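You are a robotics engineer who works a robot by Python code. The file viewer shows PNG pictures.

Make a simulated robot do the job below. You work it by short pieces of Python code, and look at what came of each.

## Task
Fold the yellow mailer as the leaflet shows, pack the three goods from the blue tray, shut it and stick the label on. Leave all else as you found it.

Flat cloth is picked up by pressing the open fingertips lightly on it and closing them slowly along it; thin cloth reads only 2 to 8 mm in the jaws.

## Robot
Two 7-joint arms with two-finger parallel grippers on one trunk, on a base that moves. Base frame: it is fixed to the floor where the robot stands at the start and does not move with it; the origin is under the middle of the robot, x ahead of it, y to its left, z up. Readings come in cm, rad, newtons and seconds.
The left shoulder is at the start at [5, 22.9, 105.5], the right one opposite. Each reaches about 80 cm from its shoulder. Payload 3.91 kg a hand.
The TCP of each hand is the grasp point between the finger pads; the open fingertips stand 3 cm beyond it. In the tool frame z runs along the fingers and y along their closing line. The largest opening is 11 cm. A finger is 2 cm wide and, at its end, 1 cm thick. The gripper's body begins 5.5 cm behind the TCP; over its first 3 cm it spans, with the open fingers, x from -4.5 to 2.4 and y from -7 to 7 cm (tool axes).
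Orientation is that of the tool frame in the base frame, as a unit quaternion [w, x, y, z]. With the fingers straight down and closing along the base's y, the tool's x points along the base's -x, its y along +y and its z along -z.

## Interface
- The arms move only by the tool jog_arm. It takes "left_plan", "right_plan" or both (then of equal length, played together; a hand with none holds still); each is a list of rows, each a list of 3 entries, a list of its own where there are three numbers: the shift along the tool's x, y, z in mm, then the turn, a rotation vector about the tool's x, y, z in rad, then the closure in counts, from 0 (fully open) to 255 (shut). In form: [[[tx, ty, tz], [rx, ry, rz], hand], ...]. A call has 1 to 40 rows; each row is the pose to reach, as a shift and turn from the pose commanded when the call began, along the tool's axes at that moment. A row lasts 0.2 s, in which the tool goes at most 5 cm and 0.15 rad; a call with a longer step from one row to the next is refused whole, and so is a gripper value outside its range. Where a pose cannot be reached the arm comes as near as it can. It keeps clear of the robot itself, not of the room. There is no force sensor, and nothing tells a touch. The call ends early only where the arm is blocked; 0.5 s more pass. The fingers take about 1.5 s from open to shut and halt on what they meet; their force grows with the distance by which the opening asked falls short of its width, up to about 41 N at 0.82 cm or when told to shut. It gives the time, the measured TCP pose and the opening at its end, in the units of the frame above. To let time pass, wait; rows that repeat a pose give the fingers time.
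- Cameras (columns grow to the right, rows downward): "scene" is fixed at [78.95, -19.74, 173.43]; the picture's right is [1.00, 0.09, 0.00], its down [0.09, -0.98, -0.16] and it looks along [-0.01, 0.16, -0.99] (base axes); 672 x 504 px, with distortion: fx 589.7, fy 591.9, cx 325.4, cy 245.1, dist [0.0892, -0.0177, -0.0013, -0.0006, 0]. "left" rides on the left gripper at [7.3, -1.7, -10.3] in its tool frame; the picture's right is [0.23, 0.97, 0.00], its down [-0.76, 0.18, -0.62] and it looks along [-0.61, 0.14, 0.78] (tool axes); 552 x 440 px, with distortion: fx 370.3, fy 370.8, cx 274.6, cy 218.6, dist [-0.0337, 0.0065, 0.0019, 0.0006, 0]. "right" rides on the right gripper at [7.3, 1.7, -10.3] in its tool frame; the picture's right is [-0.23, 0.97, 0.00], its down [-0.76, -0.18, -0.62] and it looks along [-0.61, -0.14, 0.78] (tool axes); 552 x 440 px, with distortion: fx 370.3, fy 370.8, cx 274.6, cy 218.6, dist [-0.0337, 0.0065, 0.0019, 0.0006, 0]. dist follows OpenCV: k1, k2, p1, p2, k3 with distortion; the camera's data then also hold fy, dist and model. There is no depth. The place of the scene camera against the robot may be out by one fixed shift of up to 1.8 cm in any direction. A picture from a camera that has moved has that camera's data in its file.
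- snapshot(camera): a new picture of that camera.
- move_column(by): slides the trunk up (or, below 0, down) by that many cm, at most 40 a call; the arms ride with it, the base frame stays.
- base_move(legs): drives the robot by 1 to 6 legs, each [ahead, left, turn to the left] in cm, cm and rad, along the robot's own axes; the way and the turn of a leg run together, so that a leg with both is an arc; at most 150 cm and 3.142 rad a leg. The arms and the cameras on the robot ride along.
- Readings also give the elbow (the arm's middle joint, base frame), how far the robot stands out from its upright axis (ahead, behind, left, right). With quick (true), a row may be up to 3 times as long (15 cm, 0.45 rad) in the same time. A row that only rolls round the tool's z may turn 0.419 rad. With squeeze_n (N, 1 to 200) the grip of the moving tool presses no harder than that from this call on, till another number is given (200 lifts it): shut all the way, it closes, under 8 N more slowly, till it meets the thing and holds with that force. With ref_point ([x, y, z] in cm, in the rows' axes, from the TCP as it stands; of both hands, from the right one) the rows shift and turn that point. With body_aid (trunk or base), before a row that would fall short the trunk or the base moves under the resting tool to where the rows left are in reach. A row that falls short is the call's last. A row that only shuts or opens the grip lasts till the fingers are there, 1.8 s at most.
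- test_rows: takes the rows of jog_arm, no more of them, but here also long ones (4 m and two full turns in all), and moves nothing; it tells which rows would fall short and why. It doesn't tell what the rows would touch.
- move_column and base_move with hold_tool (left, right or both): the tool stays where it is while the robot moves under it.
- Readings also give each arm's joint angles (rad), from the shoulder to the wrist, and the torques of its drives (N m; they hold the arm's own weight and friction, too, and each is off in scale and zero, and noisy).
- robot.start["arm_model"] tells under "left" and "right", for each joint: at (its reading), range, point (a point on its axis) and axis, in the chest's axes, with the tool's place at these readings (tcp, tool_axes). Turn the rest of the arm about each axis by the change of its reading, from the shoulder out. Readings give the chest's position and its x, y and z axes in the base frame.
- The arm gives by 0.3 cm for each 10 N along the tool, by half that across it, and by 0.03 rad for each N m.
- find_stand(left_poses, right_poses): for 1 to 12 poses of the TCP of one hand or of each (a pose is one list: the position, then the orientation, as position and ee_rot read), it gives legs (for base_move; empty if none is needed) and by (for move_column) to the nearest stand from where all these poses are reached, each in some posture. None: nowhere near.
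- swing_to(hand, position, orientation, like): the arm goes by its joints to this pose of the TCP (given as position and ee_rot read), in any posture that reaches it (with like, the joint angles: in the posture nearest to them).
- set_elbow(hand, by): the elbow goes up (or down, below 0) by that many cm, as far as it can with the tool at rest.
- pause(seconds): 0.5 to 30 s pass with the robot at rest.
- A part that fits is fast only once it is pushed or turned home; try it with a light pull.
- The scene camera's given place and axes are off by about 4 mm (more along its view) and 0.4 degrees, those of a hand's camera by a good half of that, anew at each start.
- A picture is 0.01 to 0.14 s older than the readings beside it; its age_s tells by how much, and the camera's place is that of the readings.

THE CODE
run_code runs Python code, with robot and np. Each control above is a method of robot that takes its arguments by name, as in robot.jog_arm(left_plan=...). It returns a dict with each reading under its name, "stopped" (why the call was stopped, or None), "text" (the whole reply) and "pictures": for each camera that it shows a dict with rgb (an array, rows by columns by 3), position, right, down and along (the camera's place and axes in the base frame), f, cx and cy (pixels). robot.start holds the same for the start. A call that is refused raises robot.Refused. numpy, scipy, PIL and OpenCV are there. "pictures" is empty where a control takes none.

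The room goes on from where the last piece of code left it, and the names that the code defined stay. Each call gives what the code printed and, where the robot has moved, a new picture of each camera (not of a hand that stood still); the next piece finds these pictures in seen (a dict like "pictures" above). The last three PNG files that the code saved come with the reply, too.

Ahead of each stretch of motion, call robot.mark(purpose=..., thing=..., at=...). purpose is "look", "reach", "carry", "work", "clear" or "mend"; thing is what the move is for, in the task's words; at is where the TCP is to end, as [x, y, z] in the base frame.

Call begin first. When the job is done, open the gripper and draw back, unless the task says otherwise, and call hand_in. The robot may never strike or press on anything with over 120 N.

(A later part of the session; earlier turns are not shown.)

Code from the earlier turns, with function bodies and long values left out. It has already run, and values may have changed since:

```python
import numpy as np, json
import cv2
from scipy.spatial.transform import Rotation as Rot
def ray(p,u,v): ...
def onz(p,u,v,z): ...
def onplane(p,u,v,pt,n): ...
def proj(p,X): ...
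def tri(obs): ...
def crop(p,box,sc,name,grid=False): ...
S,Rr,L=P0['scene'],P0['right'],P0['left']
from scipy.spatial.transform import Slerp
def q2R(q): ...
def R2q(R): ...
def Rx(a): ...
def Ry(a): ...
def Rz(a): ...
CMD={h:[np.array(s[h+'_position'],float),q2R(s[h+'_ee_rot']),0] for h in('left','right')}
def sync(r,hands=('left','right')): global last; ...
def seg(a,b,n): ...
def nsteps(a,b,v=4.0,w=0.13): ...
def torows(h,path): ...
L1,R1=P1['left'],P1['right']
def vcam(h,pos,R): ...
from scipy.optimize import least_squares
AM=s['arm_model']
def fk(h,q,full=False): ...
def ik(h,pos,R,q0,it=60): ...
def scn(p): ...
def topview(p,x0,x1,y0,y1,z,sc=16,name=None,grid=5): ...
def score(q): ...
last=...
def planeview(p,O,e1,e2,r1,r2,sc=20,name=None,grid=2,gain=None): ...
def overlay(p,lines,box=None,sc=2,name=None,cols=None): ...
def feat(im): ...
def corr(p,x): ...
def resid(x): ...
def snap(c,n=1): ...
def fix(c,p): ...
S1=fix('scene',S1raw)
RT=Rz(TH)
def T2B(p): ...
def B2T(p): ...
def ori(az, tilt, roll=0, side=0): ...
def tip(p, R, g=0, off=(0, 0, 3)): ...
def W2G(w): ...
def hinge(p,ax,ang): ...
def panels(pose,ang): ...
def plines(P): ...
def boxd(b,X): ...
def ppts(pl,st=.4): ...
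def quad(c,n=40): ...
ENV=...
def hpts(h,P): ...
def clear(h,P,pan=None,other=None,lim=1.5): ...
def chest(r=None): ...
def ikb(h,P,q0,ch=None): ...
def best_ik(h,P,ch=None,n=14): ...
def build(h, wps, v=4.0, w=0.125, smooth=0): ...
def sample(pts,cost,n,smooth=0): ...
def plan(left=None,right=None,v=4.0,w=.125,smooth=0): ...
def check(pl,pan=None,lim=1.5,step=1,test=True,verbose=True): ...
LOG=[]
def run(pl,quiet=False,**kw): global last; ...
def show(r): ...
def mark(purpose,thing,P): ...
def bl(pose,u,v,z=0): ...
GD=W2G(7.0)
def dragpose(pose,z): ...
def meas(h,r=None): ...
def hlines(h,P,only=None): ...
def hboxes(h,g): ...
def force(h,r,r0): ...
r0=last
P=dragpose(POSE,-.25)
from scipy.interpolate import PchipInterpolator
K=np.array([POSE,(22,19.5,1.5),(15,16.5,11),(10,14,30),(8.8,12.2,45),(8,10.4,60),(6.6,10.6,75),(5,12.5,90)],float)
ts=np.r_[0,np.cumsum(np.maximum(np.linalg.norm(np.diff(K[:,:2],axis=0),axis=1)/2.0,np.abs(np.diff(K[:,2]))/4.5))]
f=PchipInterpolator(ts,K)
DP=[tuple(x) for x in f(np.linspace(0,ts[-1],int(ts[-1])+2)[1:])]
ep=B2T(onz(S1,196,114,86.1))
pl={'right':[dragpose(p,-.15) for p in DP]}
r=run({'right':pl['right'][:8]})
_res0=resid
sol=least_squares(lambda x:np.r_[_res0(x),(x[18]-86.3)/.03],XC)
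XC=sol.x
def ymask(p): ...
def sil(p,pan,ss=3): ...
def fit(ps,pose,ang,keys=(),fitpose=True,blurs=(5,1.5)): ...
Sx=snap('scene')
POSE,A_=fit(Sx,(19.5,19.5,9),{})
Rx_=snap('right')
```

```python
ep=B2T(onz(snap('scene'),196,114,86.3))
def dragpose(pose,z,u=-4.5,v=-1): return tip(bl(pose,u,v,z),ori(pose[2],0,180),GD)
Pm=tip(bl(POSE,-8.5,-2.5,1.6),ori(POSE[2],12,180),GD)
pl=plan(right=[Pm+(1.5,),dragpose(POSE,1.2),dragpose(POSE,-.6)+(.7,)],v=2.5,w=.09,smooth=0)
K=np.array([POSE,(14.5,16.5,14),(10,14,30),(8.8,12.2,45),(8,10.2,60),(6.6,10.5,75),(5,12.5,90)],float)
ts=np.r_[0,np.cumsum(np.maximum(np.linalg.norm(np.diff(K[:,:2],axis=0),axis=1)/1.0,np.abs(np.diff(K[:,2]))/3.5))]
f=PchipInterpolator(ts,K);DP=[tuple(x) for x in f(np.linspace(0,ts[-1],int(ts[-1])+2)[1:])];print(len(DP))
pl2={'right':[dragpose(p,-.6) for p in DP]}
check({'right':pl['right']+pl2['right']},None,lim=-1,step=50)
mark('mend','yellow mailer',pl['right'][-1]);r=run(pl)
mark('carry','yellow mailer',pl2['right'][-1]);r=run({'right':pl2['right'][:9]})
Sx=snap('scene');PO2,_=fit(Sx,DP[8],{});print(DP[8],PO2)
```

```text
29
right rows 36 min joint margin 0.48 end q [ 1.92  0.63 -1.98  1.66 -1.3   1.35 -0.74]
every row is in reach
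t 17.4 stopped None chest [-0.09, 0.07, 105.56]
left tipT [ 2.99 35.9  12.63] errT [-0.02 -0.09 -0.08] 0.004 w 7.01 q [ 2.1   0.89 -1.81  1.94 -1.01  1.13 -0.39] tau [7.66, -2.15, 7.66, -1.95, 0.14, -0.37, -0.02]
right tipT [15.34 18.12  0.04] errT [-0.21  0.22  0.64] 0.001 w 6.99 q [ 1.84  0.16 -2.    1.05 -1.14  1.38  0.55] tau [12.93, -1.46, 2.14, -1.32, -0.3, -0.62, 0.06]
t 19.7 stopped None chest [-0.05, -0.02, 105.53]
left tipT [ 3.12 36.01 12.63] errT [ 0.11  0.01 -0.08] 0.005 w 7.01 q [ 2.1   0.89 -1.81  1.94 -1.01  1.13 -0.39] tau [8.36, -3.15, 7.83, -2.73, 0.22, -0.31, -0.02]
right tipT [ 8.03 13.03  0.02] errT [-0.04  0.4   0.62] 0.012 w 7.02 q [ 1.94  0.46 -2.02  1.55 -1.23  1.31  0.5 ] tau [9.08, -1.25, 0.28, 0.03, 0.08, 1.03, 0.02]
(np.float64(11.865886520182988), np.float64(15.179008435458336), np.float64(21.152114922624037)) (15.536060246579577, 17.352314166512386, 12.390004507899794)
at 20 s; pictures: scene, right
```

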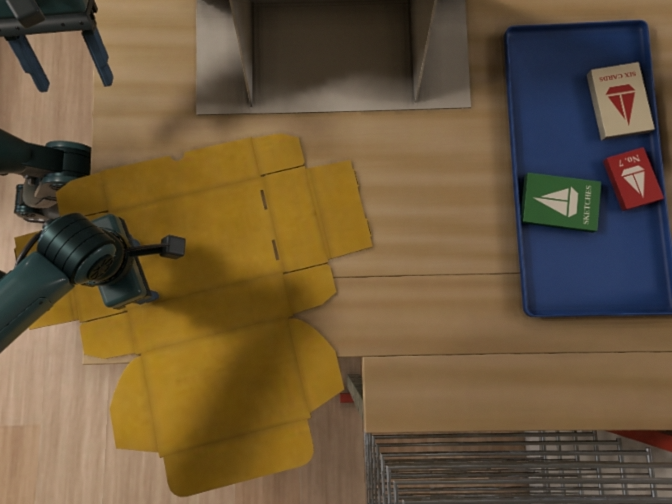

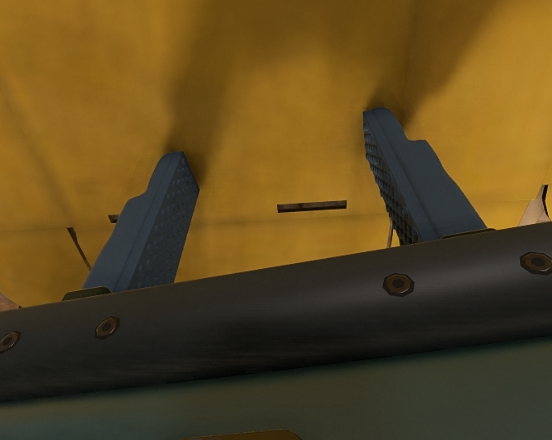

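```python
POSE=PO2
R0f=fix('right',Rr);R1f=fix('right',R1)
print('cabinet floor line',B2T(onz(R0f,0,147,0)).round(0),B2T(onz(R0f,65,222,0)).round(0))
def M2P(M,g): return (M[:3,3].copy(),Rot.from_matrix(M[:3,:3]),g)
def P2M(P):
    M=np.eye(4);M[:3,:3]=P[1].as_matrix();M[:3,3]=P[0];return M
SK=25
zt_=np.array([np.cos(np.radians(SK)),-np.sin(np.radians(SK)),0]);xt_=np.array([-np.sin(np.radians(SK)),-np.cos(np.radians(SK)),0])
GW=np.eye(4);GW[:3,:3]=np.array([xt_,np.cross(zt_,xt_),zt_]).T;GW[:3,3]=np.array([-13.9,-23.0,-.1])-3*zt_
def wingpose(pose,B=0,g=255,back=0,up=0):
    M=panels(pose,{'B':B})['lid'][0]@GW;P=M2P(M,g);return (P[0]-P[1].apply([0,0,back])+[0,0,up],P[1],g)
CH2=(T2B((-38,12,0))*[1,1,0]+[0,0,105.5],RT)
K=np.array([POSE,(12,15,20),(9.5,13.3,32),(8.5,11.8,45),(7.6,10,60),(6.2,10,75),(5,12,90)],float)
seq=[wingpose(POSE,back=7)]+[wingpose(tuple(k)) for k in K]+[wingpose(tuple(K[-1]),B) for B in(30,60,90,125)]
pans=[panels(POSE,{})]+[panels(tuple(k),{}) for k in K]+[panels(tuple(K[-1]),{'B':B}) for B in(30,60,90,125)]
for P,pn in zip(seq,pans):
    m,q=best_ik('right',P,CH2,20);print(B2T(P[0]).round(1),None if m is None else round(m,2),q.round(2),[c for c in clear('right',P,pn,lim=2.5) if '/wR' not in c])
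```

```text
cabinet floor line [ 13. -95. -86.] [ 48. -95. -86.]
[-2.9 -5.9 -0.1] 0.03 [-0.75 -0.37 -0.28  2.46 -1.04 -0.19 -1.01] []
[ 4.  -7.4 -0.1] 0.04 [ 0.98  0.84 -1.8   2.33  2.43  1.83 -2.96] ['body/table 1.9']
[  3.8 -11.1  -0.1] 0.13 [ 1.43  0.95 -2.33  2.38  2.46  1.73 -2.65] []
[  6.9 -13.9  -0.1] 0.23 [ 1.4   1.24 -2.21  2.28  2.27  1.18 -2.57] []
[ 12.1 -15.3  -0.1] 0.47 [-0.1   0.85 -0.18  2.05 -0.09 -0.15 -0.67] []
[ 18.1 -15.3  -0.1] 0.81 [ 0.68  1.15 -1.06  1.7   0.84  0.29 -1.23] []
[ 22.9 -11.7  -0.1] 1.17 [ 0.92  0.95 -1.2   1.35  0.1   0.55 -0.48] []
[26.7 -4.6 -0.1] 0.9 [ 1.04  0.63 -1.19  0.94 -0.2   0.89 -0.26] ['f+/table 1.5', 'f-/table 1.5']
[24.9 -4.6  7.1] 1.04 [ 0.97  0.66 -0.98  1.07 -0.18  0.94 -0.72] []
[19.7 -4.6 12.4] 0.99 [ 0.95  0.76 -0.97  1.26 -0.01  1.02 -1.25] []
[12.5 -4.6 14.3] 0.85 [ 0.87  0.84 -0.9   1.44 -0.    1.16 -1.72] []
[ 4.3 -4.6 11.8] 0.67 [ 0.8   0.94 -0.93  1.6  -0.06  1.34 -2.33] ['body/iR 1.1', 'rear/iR 2.3']
at 20 s; pictures: none, as the robot has not moved
```

```python
def setgrip(SK,u=-13.9,v=-23.0):
    global GW
    zt_=np.array([np.cos(np.radians(SK)),-np.sin(np.radians(SK)),0]);xt_=np.array([-np.sin(np.radians(SK)),-np.cos(np.radians(SK)),0])
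    GW=np.eye(4);GW[:3,:3]=np.array([xt_,np.cross(zt_,xt_),zt_]).T;GW[:3,3]=np.array([u,v,-.1])-3*zt_
def basepose(r=None):
    x,y,t=(r or last)['robot x, y, heading'];return np.array([x,y,0.]),Rz(np.degrees(t))
def emul(P,stand,dz=0):
    b0,R0_=basepose();b1=T2B((stand[0],stand[1],0))*[1,1,0]+[0,0,dz];R1_=RT*Rz(stand[2]);D=R0_*R1_.inv()
    return (b0+D.apply(P[0]-b1),D*P[1],P[2])
def follow(h,Ps,q=None):
    q=np.array(last[h+'_joint angles']) if q is None else q;rg=np.array(AM[h]['range']);a=tuple(CMD[h]);out=[]
    for P in Ps:
        mx=0;em=0
        for X in seg(a,P,nsteps(a,P,3,.1)):
            q2,e=ikb(h,X,q);mx=max(mx,np.abs(q2-q).max());q=q2;em=max(em,e)
        out.append((q.round(2),round(mx,2),round(em,3)));a=P
    return out
up=(CMD['right'][0]+[0,0,8],CMD['right'][1],0)
for stand,sk in[((-40,12,0),25),((-40,12,0),12),((-40,8,0),20),((-40,16,0),30),((-40.2,30.9,-6),35)]:
    setgrip(sk)
    seq=[wingpose(POSE,back=6,up=3),wingpose(POSE,back=4)]+[wingpose(tuple(k)) for k in K]+[wingpose(tuple(K[-1]),B) for B in(30,60,90,122)]
    Ps=[up]+[emul(P,stand) for P in seq]
    print(stand,sk,robot.test_rows(right_plan=torows('right',Ps))['text'])
    if sk in(25,12):
        for o in follow('right',Ps):print('   ',o)
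```

```text
(-40, 12, 0) 25 right hand would fall short: row 2, 3, 4, 5, 6 (row 2: joint 4 at its end (1 is at the shoulder); short by 6.4 cm and 1.03 rad; another posture of the arm reaches the last pose; with body_aid the robot looks for a place from which the rows are in reach)
    (array([ 2.05,  0.46, -1.95,  1.49, -1.13,  1.46,  0.45]), np.float64(0.05), np.float64(0.0))
    (array([-0.67, -0.37, -0.12,  2.48, -2.83,  0.18,  0.9 ]), np.float64(1.26), np.float64(0.157))
    (array([-0.58, -0.37, -0.07,  2.34, -2.83,  0.13,  0.92]), np.float64(0.08), np.float64(0.144))
    (array([-0.4 , -0.37,  0.02,  2.26, -2.83,  0.21,  0.93]), np.float64(0.09), np.float64(0.141))
    (array([-0.33, -0.36,  0.1 ,  2.33, -2.83,  0.44,  0.98]), np.float64(0.12), np.float64(0.07))
    (array([-0.21,  0.  ,  0.18,  2.23, -2.51,  0.53,  1.05]), np.float64(0.13), np.float64(0.0))
    (array([-0.05,  0.38,  0.11,  1.99, -2.07,  0.47,  0.96]), np.float64(0.18), np.float64(0.001))
    (array([ 0.23,  0.54, -0.05,  1.63, -1.41,  0.59,  0.48]), np.float64(0.26), np.float64(0.001))
    (array([ 0.53,  0.45, -0.13,  1.26, -1.25,  0.91,  0.24]), np.float64(0.14), np.float64(0.0))
    (array([ 0.84,  0.29, -0.24,  0.79, -1.21,  1.18,  0.03]), np.float64(0.2), np.float64(0.001))
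    (array([ 0.8 ,  0.27, -0.12,  0.94, -1.13,  1.23, -0.38]), np.float64(0.07), np.float64(0.002))
    (array([ 0.72,  0.24, -0.01,  1.15, -1.05,  1.34, -0.76]), np.float64(0.06), np.float64(0.002))
    (array([ 0.63,  0.21,  0.08,  1.35, -0.99,  1.51, -1.14]), np.float64(0.07), np.float64(0.001))
    (array([ 0.51,  0.18,  0.14,  1.5 , -0.96,  1.75, -1.59]), np.float64(0.08), np.float64(0.001))
(-40, 12, 0) 12 right hand would fall short: row 2, 3, 4, 10, 11 (row 2: joint 4, 5 at its end (1 is at the shoulder); short by 6.0 cm and 0.855 rad; another posture of the arm reaches the last pose; with body_aid the robot looks for a place from which the rows are in reach)
    (array([ 2.05,  0.46, -1.95,  1.49, -1.13,  1.46,  0.45]), np.float64(0.05), np.float64(0.0))
    (array([-0.54, -0.28, -0.04,  2.48, -2.83,  0.38,  1.02]), np.float64(0.76), np.float64(0.103))
    (array([-0.51, -0.27, -0.02,  2.43, -2.82,  0.38,  1.03]), np.float64(0.06), np.float64(0.006))
    (array([-0.35, -0.3 ,  0.02,  2.33, -2.83,  0.45,  1.01]), np.float64(0.08), np.float64(0.0))
    (array([-0.33, -0.  ,  0.13,  2.33, -2.56,  0.49,  1.09]), np.float64(0.16), np.float64(0.0))
    (array([-0.24,  0.43,  0.12,  2.16, -2.12,  0.4 ,  1.06]), np.float64(0.17), np.float64(0.001))
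    (array([-0.  ,  0.71, -0.04,  1.86, -1.31,  0.41,  0.5 ]), np.float64(0.37), np.float64(0.002))
    (array([ 0.36,  0.61, -0.11,  1.43, -1.12,  0.85,  0.24]), np.float64(0.16), np.float64(0.0))
    (array([ 0.72,  0.48, -0.25,  0.94, -1.08,  1.2 ,  0.07]), np.float64(0.19), np.float64(0.0))
    (array([ 1.22,  0.2 , -0.39,  0.06, -1.11,  1.55, -0.28]), np.float64(0.39), np.float64(0.056))
    (array([ 1.06,  0.3 , -0.31,  0.56, -1.05,  1.48, -0.5 ]), np.float64(0.18), np.float64(0.028))
    (array([ 0.88,  0.36, -0.2 ,  1.03, -1.02,  1.44, -0.75]), np.float64(0.11), np.float64(0.002))
    (array([ 0.7 ,  0.38, -0.08,  1.38, -0.99,  1.47, -1.09]), np.float64(0.07), np.float64(0.001))
    (array([ 0.49,  0.36,  0.04,  1.65, -0.99,  1.58, -1.55]), np.float64(0.08), np.float64(0.001))
(-40, 8, 0) 20 right hand would fall short: row 2, 3, 4, 5, 6 (row 2: joint 4, 5 at its end (1 is at the shoulder); short by 5.8 cm and 0.96 rad; another posture of the arm reaches the last pose; with body_aid the robot looks for a place from which the rows are in reach)
(-40, 16, 0) 30 right hand would fall short: row 2, 3, 4, 5, 6 (row 2: joint 4 at its end (1 is at the shoulder); short by 7.1 cm and 1.1 rad; another posture of the arm reaches the last pose; with body_aid the robot looks for a place from which the rows are in reach)
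(-40.2, 30.9, -6) 35 right hand would fall short: row 2, 3, 4, 5, 10, 11, 14 (row 2: the arm would meet the robot's body; short by 3.7 cm and 0.436 rad; the last pose is in reach with the trunk moved by -5.0 cm; with body_aid the robot looks for a place from which the rows are in reach)
at 20 s; pictures: scene
```

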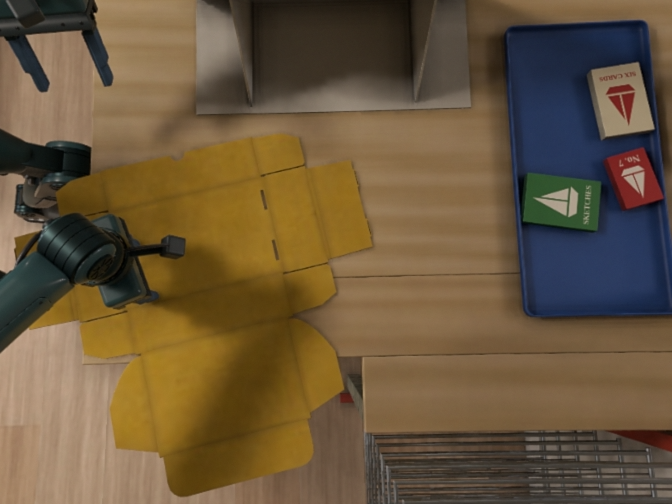

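```python
def gripM(panel_pt,sk):
    z=np.array([np.cos(np.radians(sk)),-np.sin(np.radians(sk)),0]);x=np.array([-np.sin(np.radians(sk)),-np.cos(np.radians(sk)),0])
    G=np.eye(4);G[:3,:3]=np.array([x,np.cross(z,x),z]).T;G[:3,3]=np.array(panel_pt)-3*z;return G
FL=np.diag([-1,-1,1,1.])
def tryit(kind,bend,sk,stand,dz,flip):
    if kind=='wing':G=gripM([-13.6,-23,-.15],sk);f=lambda k:panels(tuple(k),{'wR':bend})['wR'][0]
    else:G=gripM([-22.3,0,-.15],sk);f=lambda k:panels(tuple(k),{'sR':bend/2,'iR':bend/2})['iR'][0]
    if flip:G=G@FL
    seq=[M2P(f(k)@G,255) for k in K];P=seq[0];seq=[(P[0]-P[1].apply([0,0,5]),P[1],0)]+seq
    Ps=[up]+[emul(P,stand,dz) for P in seq];o=follow('right',Ps);rg=np.array(AM['right']['range'])
    mm=min(np.minimum(q-rg[:,0],rg[:,1]-q).min() for q,_,_ in o[1:])
    t=robot.test_rows(right_plan=torows('right',Ps))['text']
    print(kind,bend,sk,stand,dz,flip,'margin',round(mm,2),'step',max(x[1] for x in o),'err',max(x[2] for x in o),o[1][0],o[-1][0],t[:75])
for flip in(0,1):
    for a in[('wing',40,20,(-40,12,0),0),('wing',40,20,(-40,16,0),0),('wing',55,20,(-40,14,0),0),('flap',45,0,(-42,12,0),0),('flap',45,0,(-42,12,0),10),('flap',65,0,(-42,12,0),0),('flap',45,-20,(-42,12,0),5),('flap',65,0,(-40.2,30.9,-6),5)]:
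        tryit(*a,flip)
```

```text
wing 40 20 (-40, 12, 0) 0 0 margin 0.03 step 0.29 err 0.012 [ 1.39  0.83 -1.45  2.48 -2.57  1.86  2.97] [ 1.4   0.57 -1.37  0.98 -1.02  0.95  0.31] every row is in reach
wing 40 20 (-40, 16, 0) 0 0 margin 0.03 step 0.32 err 0.046 [ 1.57  1.   -1.62  2.48 -2.51  1.67  2.97] [ 1.46  0.63 -1.49  0.93 -0.86  0.97  0.19] right hand would fall short: row 2 (row 2: joint 4, 7 at its end (1 is at t
wing 55 20 (-40, 14, 0) 0 0 margin 0.03 step 0.29 err 0.0 [ 2.05  0.82 -1.93  2.32 -2.01  1.52  2.97] [ 1.65  0.54 -1.75  1.   -1.    0.93  0.4 ] every row is in reach
flap 45 0 (-42, 12, 0) 0 0 margin 0.03 step 0.46 err 0.234 [ 1.15  0.3  -1.23  2.48 -2.55  1.98  2.97] [ 0.82  0.9  -0.53  1.66 -1.31  1.58  0.58] right hand would fall short: row 2, 3, 4, 5, 6, 7, 8, 9 (row 2: joint 4, 6,
flap 45 0 (-42, 12, 0) 10 0 margin 0.03 step 0.93 err 0.135 [ 0.94  0.29 -1.42  2.43 -2.83  1.98  2.97] [ 0.72  0.95 -0.73  1.59 -1.3   1.35  0.37] right hand would fall short: row 2, 3, 4, 5, 6, 7, 8, 9 (row 2: joint 5, 6,
flap 65 0 (-42, 12, 0) 0 0 margin 0.03 step 0.27 err 0.013 [ 2.85 -0.05 -2.28  2.19 -0.94  0.53  2.96] [ 2.18  0.89 -2.28  1.73 -0.84  1.07  0.52] every row is in reach
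flap 45 -20 (-42, 12, 0) 5 0 margin 0.03 step 0.29 err 0.118 [ 1.12  0.58 -1.35  2.48 -2.55  1.45  2.97] [ 1.19  0.84 -1.18  1.27 -1.    1.66  0.28] right hand would fall short: row 2, 4, 5, 6 (row 2: joint 4, 7 at its end (
flap 65 0 (-40.2, 30.9, -6) 5 0 margin 0.03 step 0.25 err 0.055 [ 2.33  0.82 -2.2   2.48 -1.71  1.03  2.89] [ 1.95  1.05 -2.18  1.39 -0.88  1.3   0.04] right hand would fall short: row 2, 4, 5 (row 2: joint 4 at its end (1 is a
wing 40 20 (-40, 12, 0) 0 1 margin 0.03 step 0.74 err 0.012 [ 2.26  0.6  -2.32  2.48 -2.32  1.4   0.36] [ 1.55  0.58 -1.7   0.98 -0.71  0.85 -2.94] every row is in reach
wing 40 20 (-40, 16, 0) 0 1 margin 0.03 step 0.58 err 0.046 [ 2.23  0.82 -2.33  2.48 -2.39  1.38  0.18] [ 1.49  0.63 -1.56  0.93 -0.8   0.95 -2.97] right hand would fall short: row 2 (row 2: joint 4 at its end (1 is at the 
wing 55 20 (-40, 14, 0) 0 1 margin 0.16 step 0.27 err 0.002 [ 2.28  0.73 -2.18  2.32 -1.95  1.35 -0.09] [ 1.71  0.53 -1.88  1.   -0.87  0.88 -2.79] every row is in reach
flap 45 0 (-42, 12, 0) 0 1 margin 0.03 step 0.31 err 0.234 [ 2.31  0.11 -1.89  2.48 -1.97  1.29  0.7 ] [ 1.52  1.13 -1.55  1.66 -0.88  1.19 -2.76] right hand would fall short: row 4, 5, 6, 7, 8, 9 (row 4: joint 4 at its en
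flap 45 0 (-42, 12, 0) 10 1 margin 0.03 step 0.85 err 0.17 [ 2.05 -0.09 -2.16  2.43 -2.33  1.39  0.95] [ 1.42  1.08 -1.72  1.59 -0.84  1.   -2.97] right hand would fall short: row 5, 6, 7, 8, 9 (row 5: joint 4 at its end (
flap 65 0 (-42, 12, 0) 0 1 margin 0.03 step 0.24 err 0.013 [ 2.21  0.28 -1.78  2.19 -1.53  1.24  0.13] [ 1.98  0.96 -2.    1.73 -1.    1.18 -2.53] every row is in reach
flap 45 -20 (-42, 12, 0) 5 1 margin 0.03 step 0.32 err 0.118 [ 1.58  0.58 -1.77  2.48 -2.51  1.22  0.17] [ 1.4   0.87 -1.52  1.27 -0.81  1.55 -2.95] right hand would fall short: row 2, 4, 5, 6 (row 2: joint 4 at its end (1 i
flap 65 0 (-40.2, 30.9, -6) 5 1 margin 0.03 step 0.65 err 0.055 [ 2.15  0.89 -2.01  2.48 -1.74  1.17 -0.28] [ 1.44  1.11 -1.42  1.39 -1.21  1.52 -2.97] right hand would fall short: row 2, 4, 5 (row 2: joint 4 at its end (1 is a
at 20 s; pictures: scene
```

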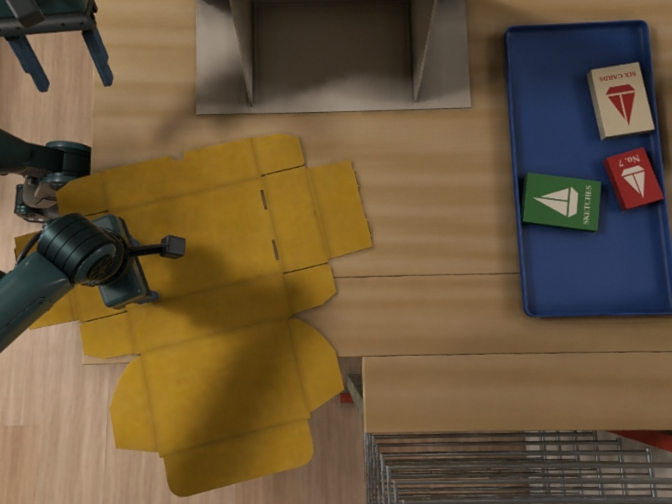

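```python
GT=gripM([-7.2,-30.6,-.15],-25)
def tuckpose(pose,B=0,g=255,back=0,up=0,lid=0):
    P=M2P(panels(pose,{'B':B,'lid':lid})['tuck'][0]@GT,g);return (P[0]-P[1].apply([0,0,back])+[0,0,up],P[1],g)
K=np.array([POSE,(12,13.5,28),(8.5,10.5,48),(6,9.7,70),(5,12,90)],float)
for stand in[(-41,13,0),(-43,13,0)]:
  for Bc in(70,90):
    seq=[tuckpose(POSE,back=7,up=2),tuckpose(POSE)]+[tuckpose(POSE,B) for B in(Bc/3,2*Bc/3,Bc)]+[tuckpose(tuple(k),Bc) for k in K[1:]]+[tuckpose(tuple(K[-1]),B) for B in(110,130)]
    Ps=[up]+[emul(P,stand) for P in seq];o=follow('right',Ps);rg=np.array(AM['right']['range'])
    print(stand,Bc,robot.test_rows(right_plan=torows('right',Ps))['text'])
    if stand[0]==-41:
        for x,P in zip(o[1:],seq):print('  ',B2T(P[0]).round(1),x)
print(clear('right',tuckpose(POSE,g=100),panels(POSE,{}),lim=3))
```

```text
(-41, 13, 0) 70 right hand would fall short: row 8, 9, 10, 11, 12 (row 8: joint 7 at its end (1 is at the shoulder); short by 1.1 cm and 0.087 rad; another posture of the arm reaches the last pose; with body_aid the robot looks for a place from which the rows are in reach)
   [  7.1 -20.2   1.8] (array([ 1.01,  1.5 , -1.57,  1.88,  0.93,  0.55, -1.22]), np.float64(0.33), np.float64(0.001))
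   [ 12.7 -15.9  -0.2] (array([ 1.01,  1.27, -1.53,  1.74,  1.03,  0.47, -1.33]), np.float64(0.08), np.float64(0.0))
   [ 12.3 -14.    9.6] (array([ 1.43,  1.38, -1.64,  1.99,  0.9 ,  0.01, -1.38]), np.float64(0.21), np.float64(0.001))
   [11.1 -8.5 17.7] (array([ 1.75,  1.28, -1.62,  2.16,  0.96, -0.52, -1.57]), np.float64(0.11), np.float64(0.001))
   [ 9.3 -0.3 22.9] (array([ 1.95,  0.96, -1.58,  2.2 ,  0.93, -1.01, -1.62]), np.float64(0.11), np.float64(0.0))
   [10.7 -5.2 22.9] (array([ 1.94,  1.16, -1.62,  2.06,  1.43, -0.65, -2.31]), np.float64(0.29), np.float64(0.001))
   [13.7 -7.5 22.9] (array([ 0.92,  0.7 , -0.19,  1.75,  1.49, -1.38, -2.97]), np.float64(0.79), np.float64(0.163))
   [17.6 -5.1 22.9] (array([ 0.87,  0.57, -0.21,  1.46,  1.75, -1.55, -2.97]), np.float64(0.19), np.float64(0.71))
   [20.9  2.1 22.9] (array([ 1.06,  0.12, -0.01,  1.32,  1.55, -1.94, -2.97]), np.float64(0.24), np.float64(0.842))
   [ 4.2  2.1 23. ] (array([ 0.77,  0.19,  0.06,  2.1 ,  1.52, -1.93, -2.97]), np.float64(0.12), np.float64(0.854))
   [-3.2  2.1 18.8] (array([ 2.63,  1.12, -2.54,  2.3 , -0.03,  0.35, -2.06]), np.float64(2.55), np.float64(0.786))
(-41, 13, 0) 90 right hand would fall short: row 9, 10, 11, 12 (row 9: joint 7 at its end (1 is at the shoulder); short by 2.0 cm and 0.384 rad; another posture of the arm reaches the last pose; with body_aid the robot looks for a place from which the rows are in reach)
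   [  7.1 -20.2   1.8] (array([ 1.01,  1.5 , -1.57,  1.88,  0.93,  0.55, -1.22]), np.float64(0.33), np.float64(0.001))
   [ 12.7 -15.9  -0.2] (array([ 1.01,  1.27, -1.53,  1.74,  1.03,  0.47, -1.33]), np.float64(0.08), np.float64(0.0))
   [ 12.  -12.8  12.1] (array([ 1.41,  1.38, -1.5 ,  2.05,  1.06, -0.16, -1.6 ]), np.float64(0.12), np.float64(0.001))
   [10.1 -4.1 21.1] (array([ 1.68,  1.11, -1.38,  2.2 ,  0.94, -0.88, -1.66]), np.float64(0.12), np.float64(0.0))
   [ 7.5  7.8 24.5] (array([ 1.93,  0.58, -1.47,  2.14,  0.88, -1.43, -1.74]), np.float64(0.11), np.float64(0.0))
   [ 6.8  2.2 24.5] (array([ 1.88,  0.93, -1.41,  2.22,  1.06, -1.05, -2.12]), np.float64(0.15), np.float64(0.0))
   [ 7.5 -1.9 24.5] (array([ 1.8 ,  1.13, -1.38,  2.06,  1.66, -0.75, -2.93]), np.float64(0.24), np.float64(0.0))
   [ 9.7 -2.2 24.5] (array([ 1.11,  1.02, -0.59,  1.98,  1.69, -1.04, -2.97]), np.float64(0.52), np.float64(0.472))
   [12.6  2.1 24.5] (array([ 1.07,  0.53, -0.34,  1.78,  1.8 , -1.54, -2.97]), np.float64(0.31), np.float64(0.827))
   [ 4.2  2.1 23. ] (array([ 0.75,  0.56, -0.14,  2.12,  1.66, -1.54, -2.97]), np.float64(0.11), np.float64(0.892))
   [-3.2  2.1 18.8] (array([ 2.62,  1.12, -2.54,  2.3 , -0.03,  0.35, -2.06]), np.float64(2.36), np.float64(0.001))
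(-43, 13, 0) 70 right hand would fall short: row 8, 9, 10, 11, 12 (row 8: joint 7 at its end (1 is at the shoulder); short by 1.6 cm and 0.157 rad; another posture of the arm reaches the last pose; with body_aid the robot looks for a place from which the rows are in reach)
(-43, 13, 0) 90 right hand would fall short: row 9, 10, 11, 12 (row 9: joint 7 at its end (1 is at the shoulder); short by 2.2 cm and 0.401 rad; another posture of the arm reaches the last pose; with body_aid the robot looks for a place from which the rows are in reach)
[]
at 20 s; pictures: scene
```

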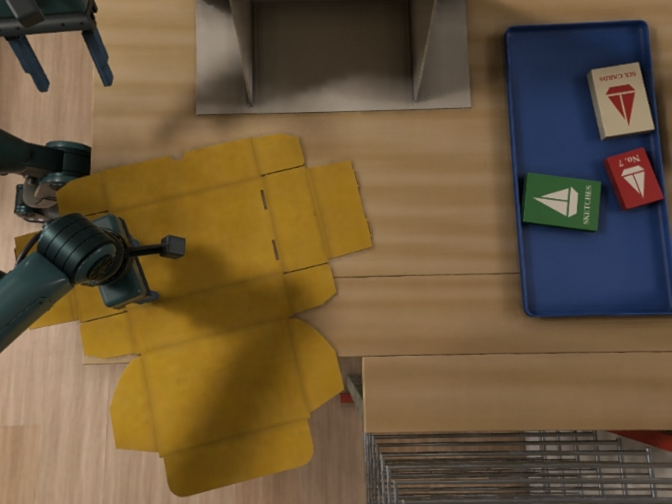

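```python
rg=np.array(AM['right']['range'])
for sk in(-30,-45,-60):
 for flip in(0,1):
  for Bc in(60,85):
    stand=(-41,13,0);GT=gripM([-7.4,-31.2,-.15],sk)@(FL if flip else np.eye(4))
    seq=[tuckpose(POSE,back=7,up=2),tuckpose(POSE)]+[tuckpose(POSE,B) for B in np.linspace(0,Bc,5)[1:]]+[tuckpose(tuple(k),Bc) for k in K[1:]]+[tuckpose(tuple(K[-1]),B) for B in(100,115,130)]
    Ps=[up]+[emul(P,stand) for P in seq];o=follow('right',Ps)
    mm=min(np.minimum(q-rg[:,0],rg[:,1]-q).min() for q,_,_ in o[1:])
    print(sk,flip,Bc,'margin',round(mm,2),'step',max(x[1] for x in o),'err',max(x[2] for x in o),'j6',[float(x[0][5]) for x in o[1:]],'j7',o[2][0][6],o[-1][0][6],robot.test_rows(right_plan=torows('right',Ps))['text'][:90])
```

```text
-30 0 60 margin 0.13 step 0.88 err 0.172 j6 [0.64, 0.56, 0.28, 0.09, 0.25, 0.5, 0.48, 0.9, 1.47, 1.73, 1.0, 0.75, 0.5] j7 -1.06 -1.11 right hand would fall short: row 11, 12 (row 11: the arm is stretched; short by 6.1 cm and
-30 0 85 margin 0.06 step 1.39 err 0.002 j6 [0.64, 0.56, 0.18, 0.18, 0.55, 0.79, 0.52, 0.61, 0.95, 1.3, 1.0, 0.74, 0.5] j7 -1.06 -1.12 every row is in reach
-30 1 60 margin 0.03 step 2.4 err 0.782 j6 [-0.55, -0.45, -0.26, -0.09, 0.24, 0.49, 0.48, 1.36, 1.6, 1.75, 1.68, 1.68, -0.19] j7 -0.72 -2.33 right hand would fall short: row 6, 7, 8, 9, 11, 12 (row 6: joint 3, 5 at its end (1 is at
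-30 1 85 margin 0.03 step 2.4 err 0.782 j6 [-0.55, -0.45, -0.19, 0.19, 0.55, 0.8, 0.53, 1.22, 1.62, 1.68, 1.68, 1.68, -0.19] j7 -0.72 -2.33 right hand would fall short: row 5, 6 (row 5: joint 3, 5 at its end (1 is at the shoulder)
-45 0 60 margin 0.03 step 0.45 err 1.005 j6 [0.98, 0.85, 0.64, 0.55, 0.59, 0.71, 0.89, 1.26, 1.94, 1.98, 1.94, 1.92, 1.87] j7 -0.63 -1.76 right hand would fall short: row 10, 11, 12 (row 10: the arm is stretched; short by 0.8 cm
-45 0 85 margin 0.1 step 0.22 err 0.0 j6 [0.98, 0.85, 0.59, 0.58, 0.73, 0.92, 0.89, 0.98, 1.21, 1.48, 1.15, 0.89, 0.68] j7 -0.63 -0.53 every row is in reach
-45 1 60 margin 0.03 step 2.19 err 0.764 j6 [-1.07, -0.99, -0.71, -0.48, -0.19, 0.58, 0.85, 1.67, 1.98, 1.98, 1.72, 1.68, 0.2] j7 -0.9 -2.97 right hand would fall short: row 9, 10, 11, 12 (row 9: joint 3, 6 at its end (1 is at the 
-45 1 85 margin 0.03 step 2.19 err 0.764 j6 [-1.07, -0.99, -0.6, -0.24, 0.58, 0.72, 0.75, 1.58, 1.9, 1.98, 1.98, 1.68, 0.2] j7 -0.9 -2.97 every row is in reach
-60 0 60 margin 0.03 step 0.66 err 0.346 j6 [1.4, 1.23, 1.04, 0.95, 0.96, 1.04, 1.26, 1.64, 1.98, 1.98, 1.37, 1.13, 0.99] j7 -0.44 -0.2 right hand would fall short: row 10, 11, 12 (row 10: the arm is stretched; short by 3.5 cm
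-60 0 85 margin 0.09 step 0.27 err 0.002 j6 [1.4, 1.23, 0.99, 0.95, 1.06, 1.22, 1.23, 1.33, 1.49, 1.69, 1.36, 1.12, 0.97] j7 -0.44 -0.2 every row is in reach
-60 1 60 margin 0.03 step 2.09 err 0.748 j6 [1.78, 1.67, 1.65, 1.68, 1.76, 1.87, 1.93, 1.98, 1.98, 1.98, 1.98, 1.77, 0.33] j7 -2.97 -2.97 right hand would fall short: row 9, 10, 11, 12 (row 9: joint 3, 6 at its end (1 is at the 
-60 1 85 margin 0.03 step 2.09 err 0.624 j6 [1.78, 1.67, 1.66, 1.74, 1.91, 1.98, 1.94, 1.85, 1.98, 1.98, 1.98, 1.77, 0.33] j7 -2.97 -2.97 every row is in reach
at 20 s; pictures: scene
```

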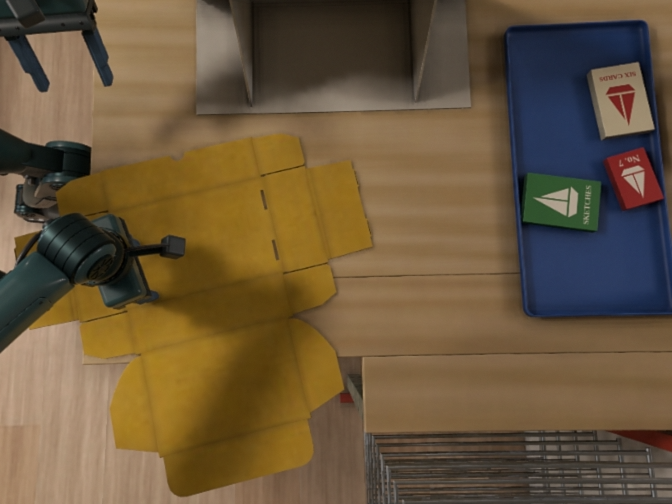

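```python
GT=gripM([-7.2,-31.0,-.15],-45)
def base(legs,**kw):
    global last
    b0,R0_=basepose();c0_,Rc0=chest()
    r=robot.base_move(legs=legs,**kw);last=r;LOG.append({k:v for k,v in r.items() if k!='pictures'})
    for h in('left','right'):CMD[h][0]=np.array(r[h+'_position'],float);CMD[h][1]=q2R(r[h+'_ee_rot'])
    show(r);print('base',r['robot x, y, heading'],B2T([*r['robot x, y, heading'][:2],86.3]).round(1));return r
up=(CMD['right'][0]+[-1,-1,8],CMD['right'][1],W2G(7))
mark('clear','yellow mailer',up);run(plan(right=[up],v=3),quiet=True)
mark('reach','yellow mailer',tuckpose(POSE))
r=base([[0.7,-17.4,0.105]])
Sx=snap('scene');POSE,_=fit(Sx,POSE,{});print(POSE)
```

```text
t 22.9 stopped None chest [1.73, -17.38, 105.61]
left tipT [ 2.1  23.18 12.48] errT [0. 0. 0.] 0.0 w 7.01 q [ 2.1   0.89 -1.81  1.94 -1.01  1.13 -0.39] tau [7.76, -2.48, 8.16, -2.52, 0.25, -0.33, -0.06]
right tipT [ 8.26 -0.38  7.33] errT [0. 0. 0.] 0.0 w 7.02 q [ 2.08  0.5  -1.98  1.56 -1.12  1.45  0.47] tau [15.21, -2.35, 5.39, -1.78, 0.01, 0.01, 0.1]
base [1.87, -17.17, 0.108] [-40.5  12.8   0. ]
(15.437888870822814, 17.281458454499834, 12.448136702970164)
at 23 s; pictures: scene, right, left
```

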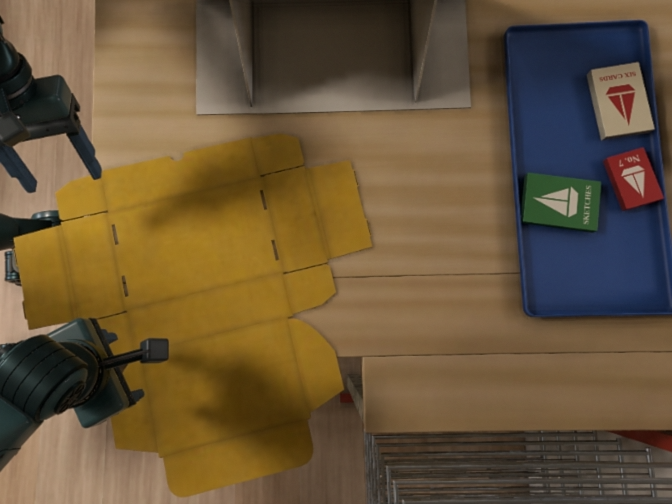

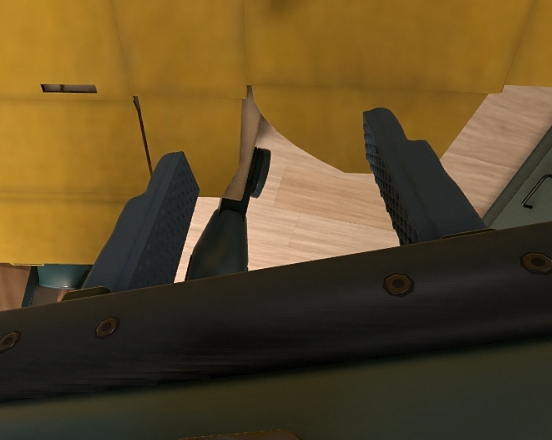

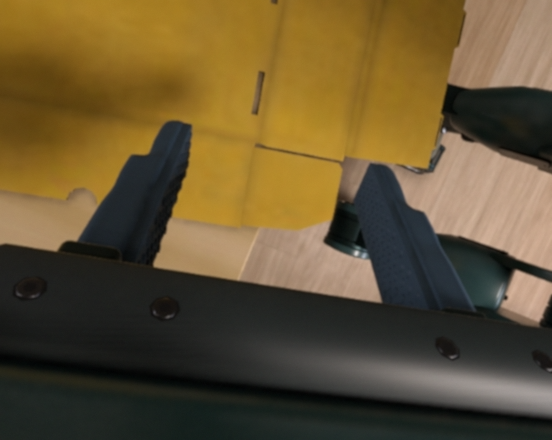

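```python
def mid(a,b,t,dp=(0,0,0),g=None):
    return (a[0]+(b[0]-a[0])*t+RT.apply(dp),Slerp([0,1],Rot.concatenate([a[1],b[1]]))(t),a[2]+(b[2]-a[2])*t if g is None else g)
def pin1(z): return tip(bl(POSE,-4,0.5,z),ori(POSE[2]-90,40,180),W2G(7),off=(-1,0,3))
pre=tuckpose(POSE,back=5.5,g=W2G(6))
Rw=[mid(CMD['right'],pre,.6,(-2,-5,4)),pre]
pl=plan([pin1(3),pin1(-.45)+(.8,)],Rw,smooth=2)
check(pl,panels(POSE,{}),lim=1.5,step=1)
print(clear('left',pin1(0),panels(POSE,{'B':92}),tuckpose(POSE,92),lim=4))
```

```text
left 10 ['f+/table 1.5', 'f-/table 1.5', 'f+/base 1.3', 'f-/base 1.3']
left 11 ['f+/table 1.0', 'f-/table 1.0', 'f+/base 0.8', 'f-/base 0.8']
left 12 ['f+/table 0.6', 'f-/table 0.6', 'f+/base 0.4', 'f-/base 0.4']
left 13 ['f+/table 0.3', 'f-/table 0.2', 'f+/base 0.1', 'f-/base 0.1']
left 14 ['f+/table -0.0', 'f-/table -0.1', 'f+/base -0.2', 'f-/base -0.2']
left rows 15 min joint margin 0.6 end q [ 1.72  0.65 -1.86  1.64 -1.08  0.75 -0.59]
right rows 15 min joint margin 0.6 end q [ 1.23  1.28 -1.77  1.4   0.4   0.98 -0.67]
every row is in reach
['f+/table 0.3', 'f-/table 0.2', 'f+b/table 2.5', 'f-b/table 2.5', 'f+/base 0.1', 'f-/base 0.1', 'f+b/base 2.3', 'f-b/base 2.3', 'f+/oR 3.4', 'f+b/oR 3.6']
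at 23 s; pictures: scene
```

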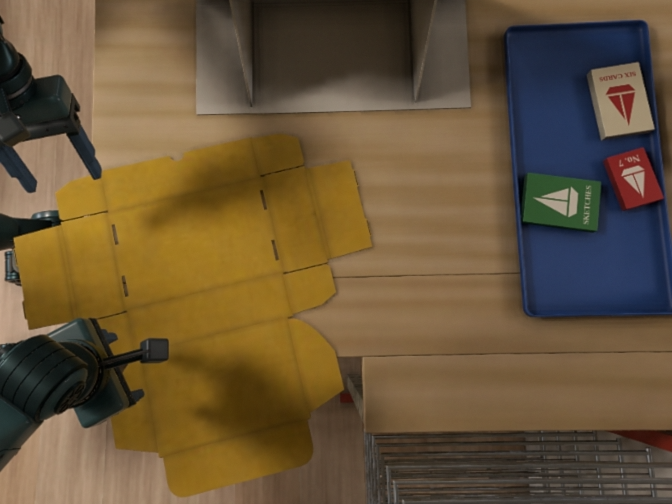

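```python
mark('reach','yellow mailer',pre);r=run(pl)
Rx_=snap('right');overlay(Rx_,plines(panels(POSE,{})),None,2,'a.png');
```

```text
t 26.6 stopped None chest [1.63, -17.43, 105.91]
left tipT [11.6  15.92  0.66] errT [ 0.01 -0.23  0.46] 0.005 w 7.01 q [ 1.72  0.65 -1.85  1.63 -1.08  0.76 -0.59] tau [8.13, -0.13, 5.62, -1.0, 0.01, -0.01, 0.0]
right tipT [ 12.15 -19.35  -0.34] errT [ 0.01 -0.17 -0.21] 0.008 w 6.04 q [ 1.18  1.27 -1.72  1.39  0.39  0.98 -0.67] tau [11.1, 3.35, 5.43, 0.76, 0.58, 0.5, 0.06]
at 27 s; pictures: scene, right, left, a.png
```

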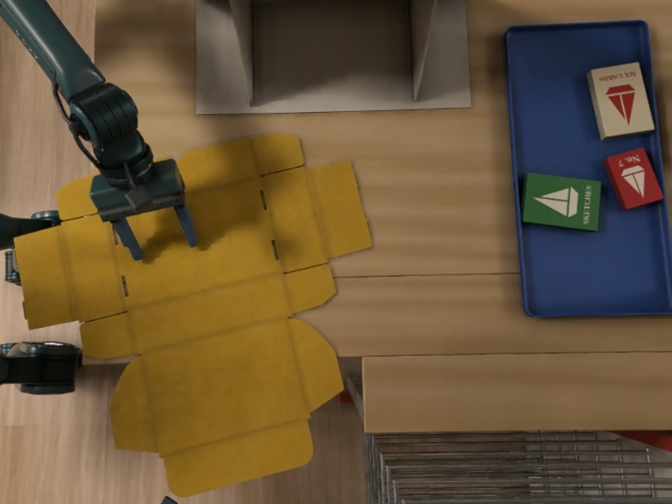

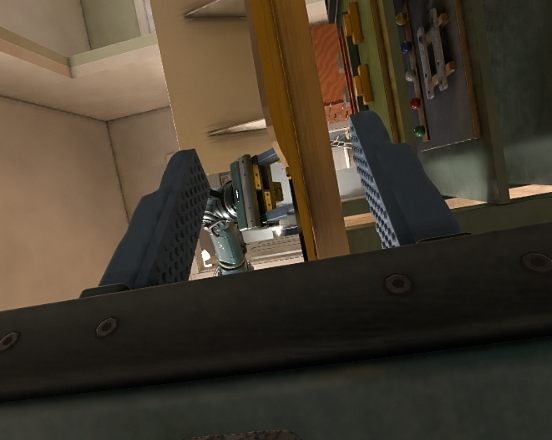

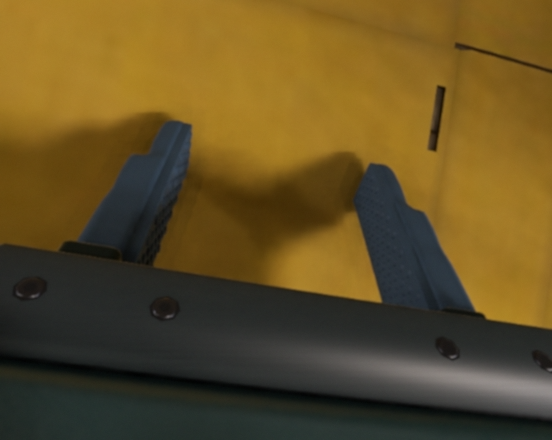

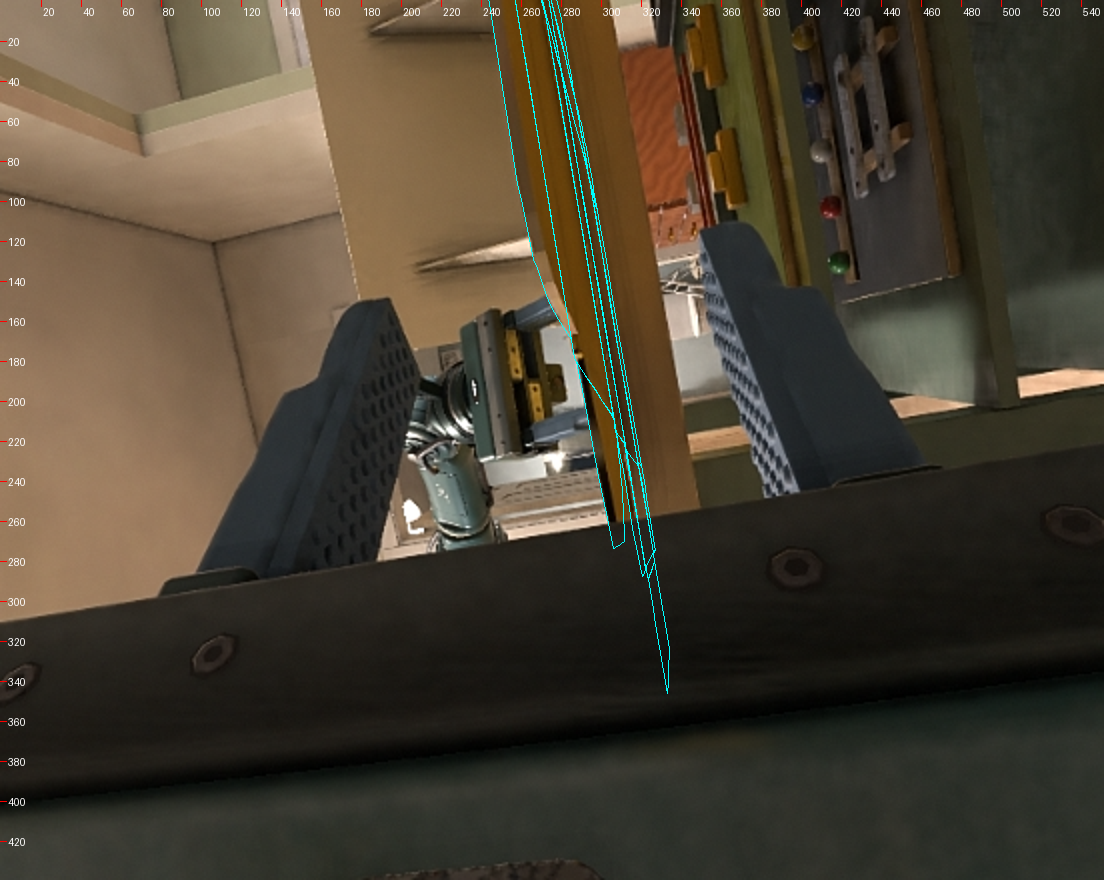

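```python
def resync(h,k=.8):
    m=meas(h);CMD[h][0]=CMD[h][0]+k*(m[0]-CMD[h][0]);CMD[h][1]=CMD[h][1]*Rot.from_rotvec(.5*k*(CMD[h][1].inv()*m[1]).as_rotvec())
def grip(h,g,**kw):
    return run({h:[(CMD[h][0],CMD[h][1],g)]},quiet=True,**kw)
resync('right')
P=tuckpose(POSE,g=W2G(3));mark('reach','yellow mailer',P)
run(plan(right=[P],v=2),quiet=True);r=grip('right',255,squeeze_n=30);show(r)
arc=[tuckpose(POSE,B) for B in np.r_[2,6,np.arange(12,85,6),88,90]]
mark('work','yellow mailer back wall',arc[-1])
if 0.05<r['right_width']<0.6:
    r=run({'right':arc})
    Sx=snap('scene');overlay(Sx,plines(panels(POSE,{'B':90})),(0,80,480,504),2.5,'a.png');
```

```text
t 29.5 stopped None chest [1.63, -17.43, 105.91]
left tipT [11.6  15.92  0.66] errT [ 0.01 -0.23  0.46] 0.005 w 7.01 q [ 1.72  0.65 -1.85  1.63 -1.08  0.76 -0.59] tau [8.4, -0.89, 5.9, -0.61, 0.01, 0.01, -0.06]
right tipT [ 15.03 -14.38  -0.06] errT [-0.05  0.15  0.09] 0.005 w 0.26 q [ 1.18  1.17 -1.68  1.41  0.39  0.85 -0.67] tau [12.51, 2.16, 6.15, 0.72, 0.71, 0.54, 0.03]
t 33.3 stopped None chest [1.75, -17.43, 105.49]
left tipT [11.64 15.95  0.86] errT [ 0.03 -0.18  0.65] 0.012 w 7.01 q [ 1.74  0.65 -1.86  1.64 -1.06  0.75 -0.6 ] tau [7.02, 0.66, 2.93, -0.83, -0.5, 0.44, -0.17]
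right tipT [10.02  8.55 23.73] errT [-0.02  0.18  0.12] 0.005 w 0.26 q [ 2.59  0.41 -2.09  1.86 -1.42  0.96  1.19] tau [12.83, -1.07, 6.05, -5.22, -0.54, -0.85, 0.01]
at 33 s; pictures: scene, right, a.png
```

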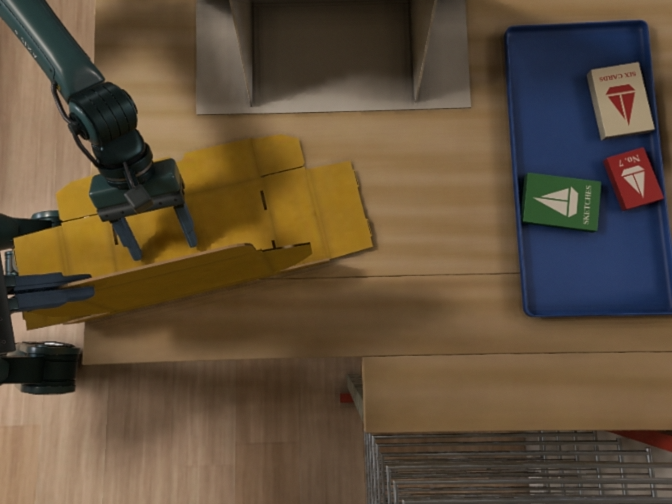

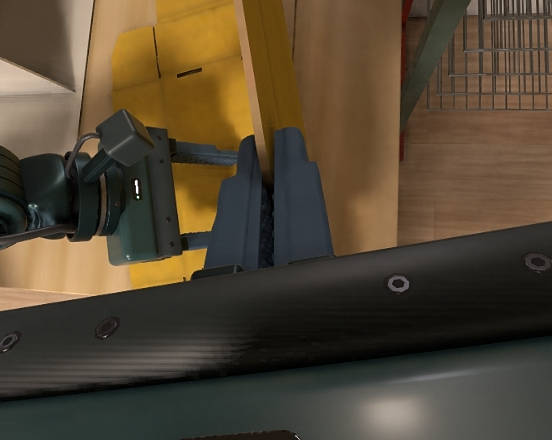

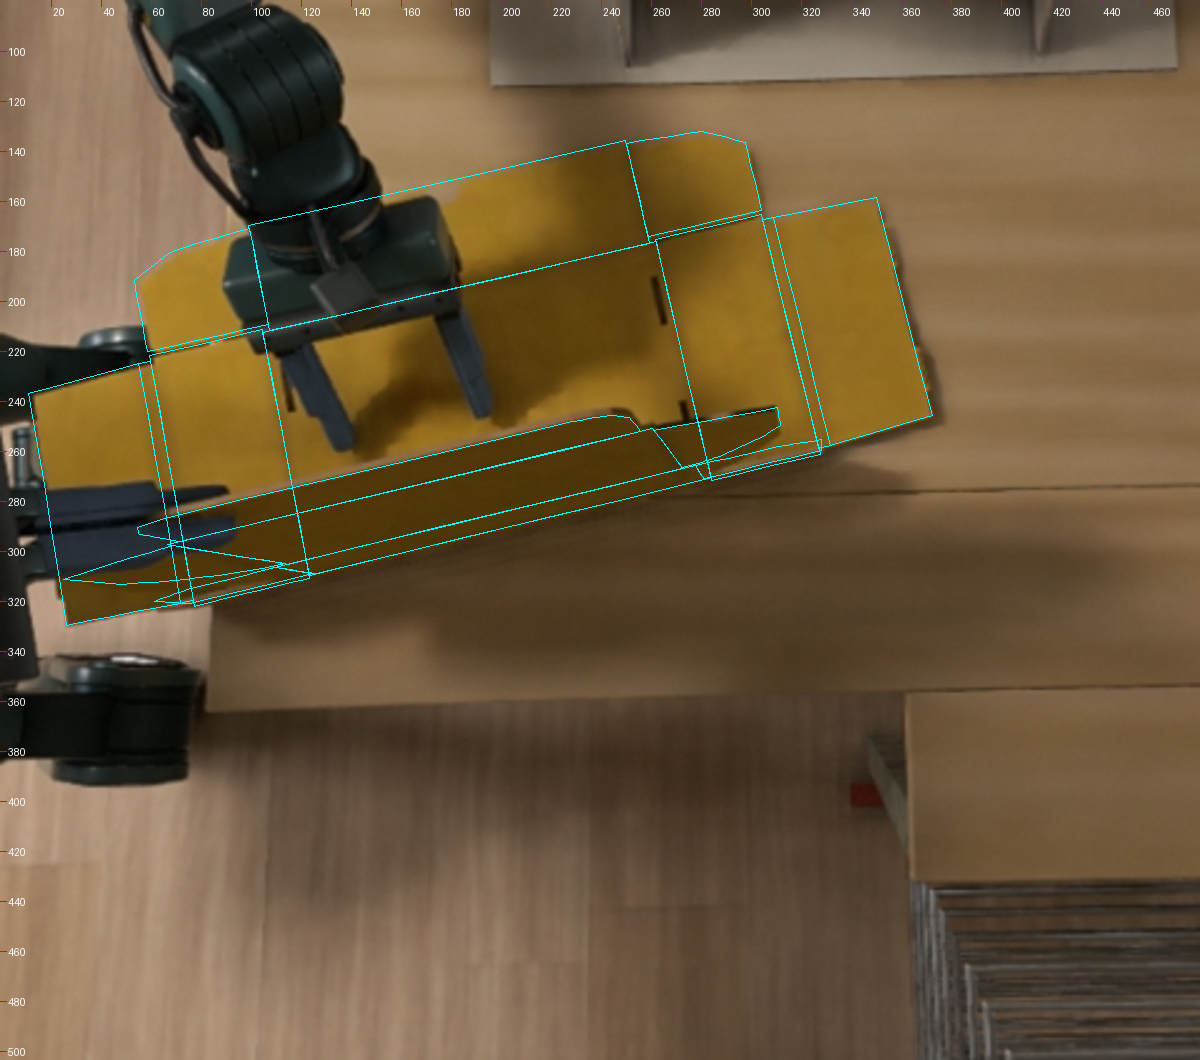

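```python
POSE,_=fit(Sx,POSE,{'B':90});print(POSE)
P0_=(15.44,17.28,12.45)
K=np.array([P0_,(12,13.5,26),(8.5,10.3,48),(6.2,9.6,70),(5,12,90)],float)
ts=np.r_[0,np.cumsum(np.maximum(np.linalg.norm(np.diff(K[:,:2],axis=0),axis=1)/1.3,np.abs(np.diff(K[:,2]))/4))]
f=PchipInterpolator(ts,K);tt=np.linspace(0,1,26)[1:];DP=[tuple(x) for x in f(ts[-1]*(.6*tt+.4*(1-np.cos(np.pi*tt))/2))]
def pin2(z,pose=(5,12,90)): return tip(bl(pose,22.3,-.7,z),ori(pose[2]-180,35,180),W2G(7),off=(-1,0,3))
Lp=plan(left=[(CMD['left'][0]+RT.apply([-.5,2,4]),CMD['left'][1],CMD['left'][2],2),mid(CMD['left'],pin2(6),.6,(-2,2,4)),pin2(5)],v=2.5,smooth=1)['left']
Rp=[tuple(CMD['right'])]*3+[tuckpose(p,90,up=.1) for p in DP]
Lp=Lp+[Lp[-1]]*(len(Rp)-len(Lp));pans=[panels(P0_,{'B':90})]*3+[panels(p,{'B':90}) for p in DP]
for i in range(2,len(Rp),2):
    c=clear('left',Lp[i],pans[i],Rp[i],lim=2.5)
    X=B2T(np.vstack([(ppts(pl_)@M.T)[:,:3] for M,pl_ in pans[i].values()]));de=np.linalg.norm(np.maximum(np.c_[ep[0]-X[:,0],ep[1]-X[:,1]],0),axis=1).min()
    print(i,c,round(de,1))
pl={'left':Lp,'right':Rp};check(pl,None,lim=0,step=50)
```

```text
(15.452784829555553, 17.006436425456393, 12.183007876539067)
2 [] 3.1
4 [] 3.5
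6 [] 3.9
8 [] 4.3
10 [] 4.5
12 [] 4.2
14 [] 3.1
16 [] 2.0
18 [] 2.8
20 [] 3.4
22 [] 2.9
24 [] 1.7
26 [] 2.6
left rows 28 min joint margin 0.71 end q [ 1.85  1.08 -1.8   1.72 -0.92  1.23 -1.04]
right rows 28 min joint margin 0.38 end q [ 2.03  0.61 -1.69  1.23 -0.64  1.35 -0.92]
every row is in reach
at 33 s; pictures: scene
```

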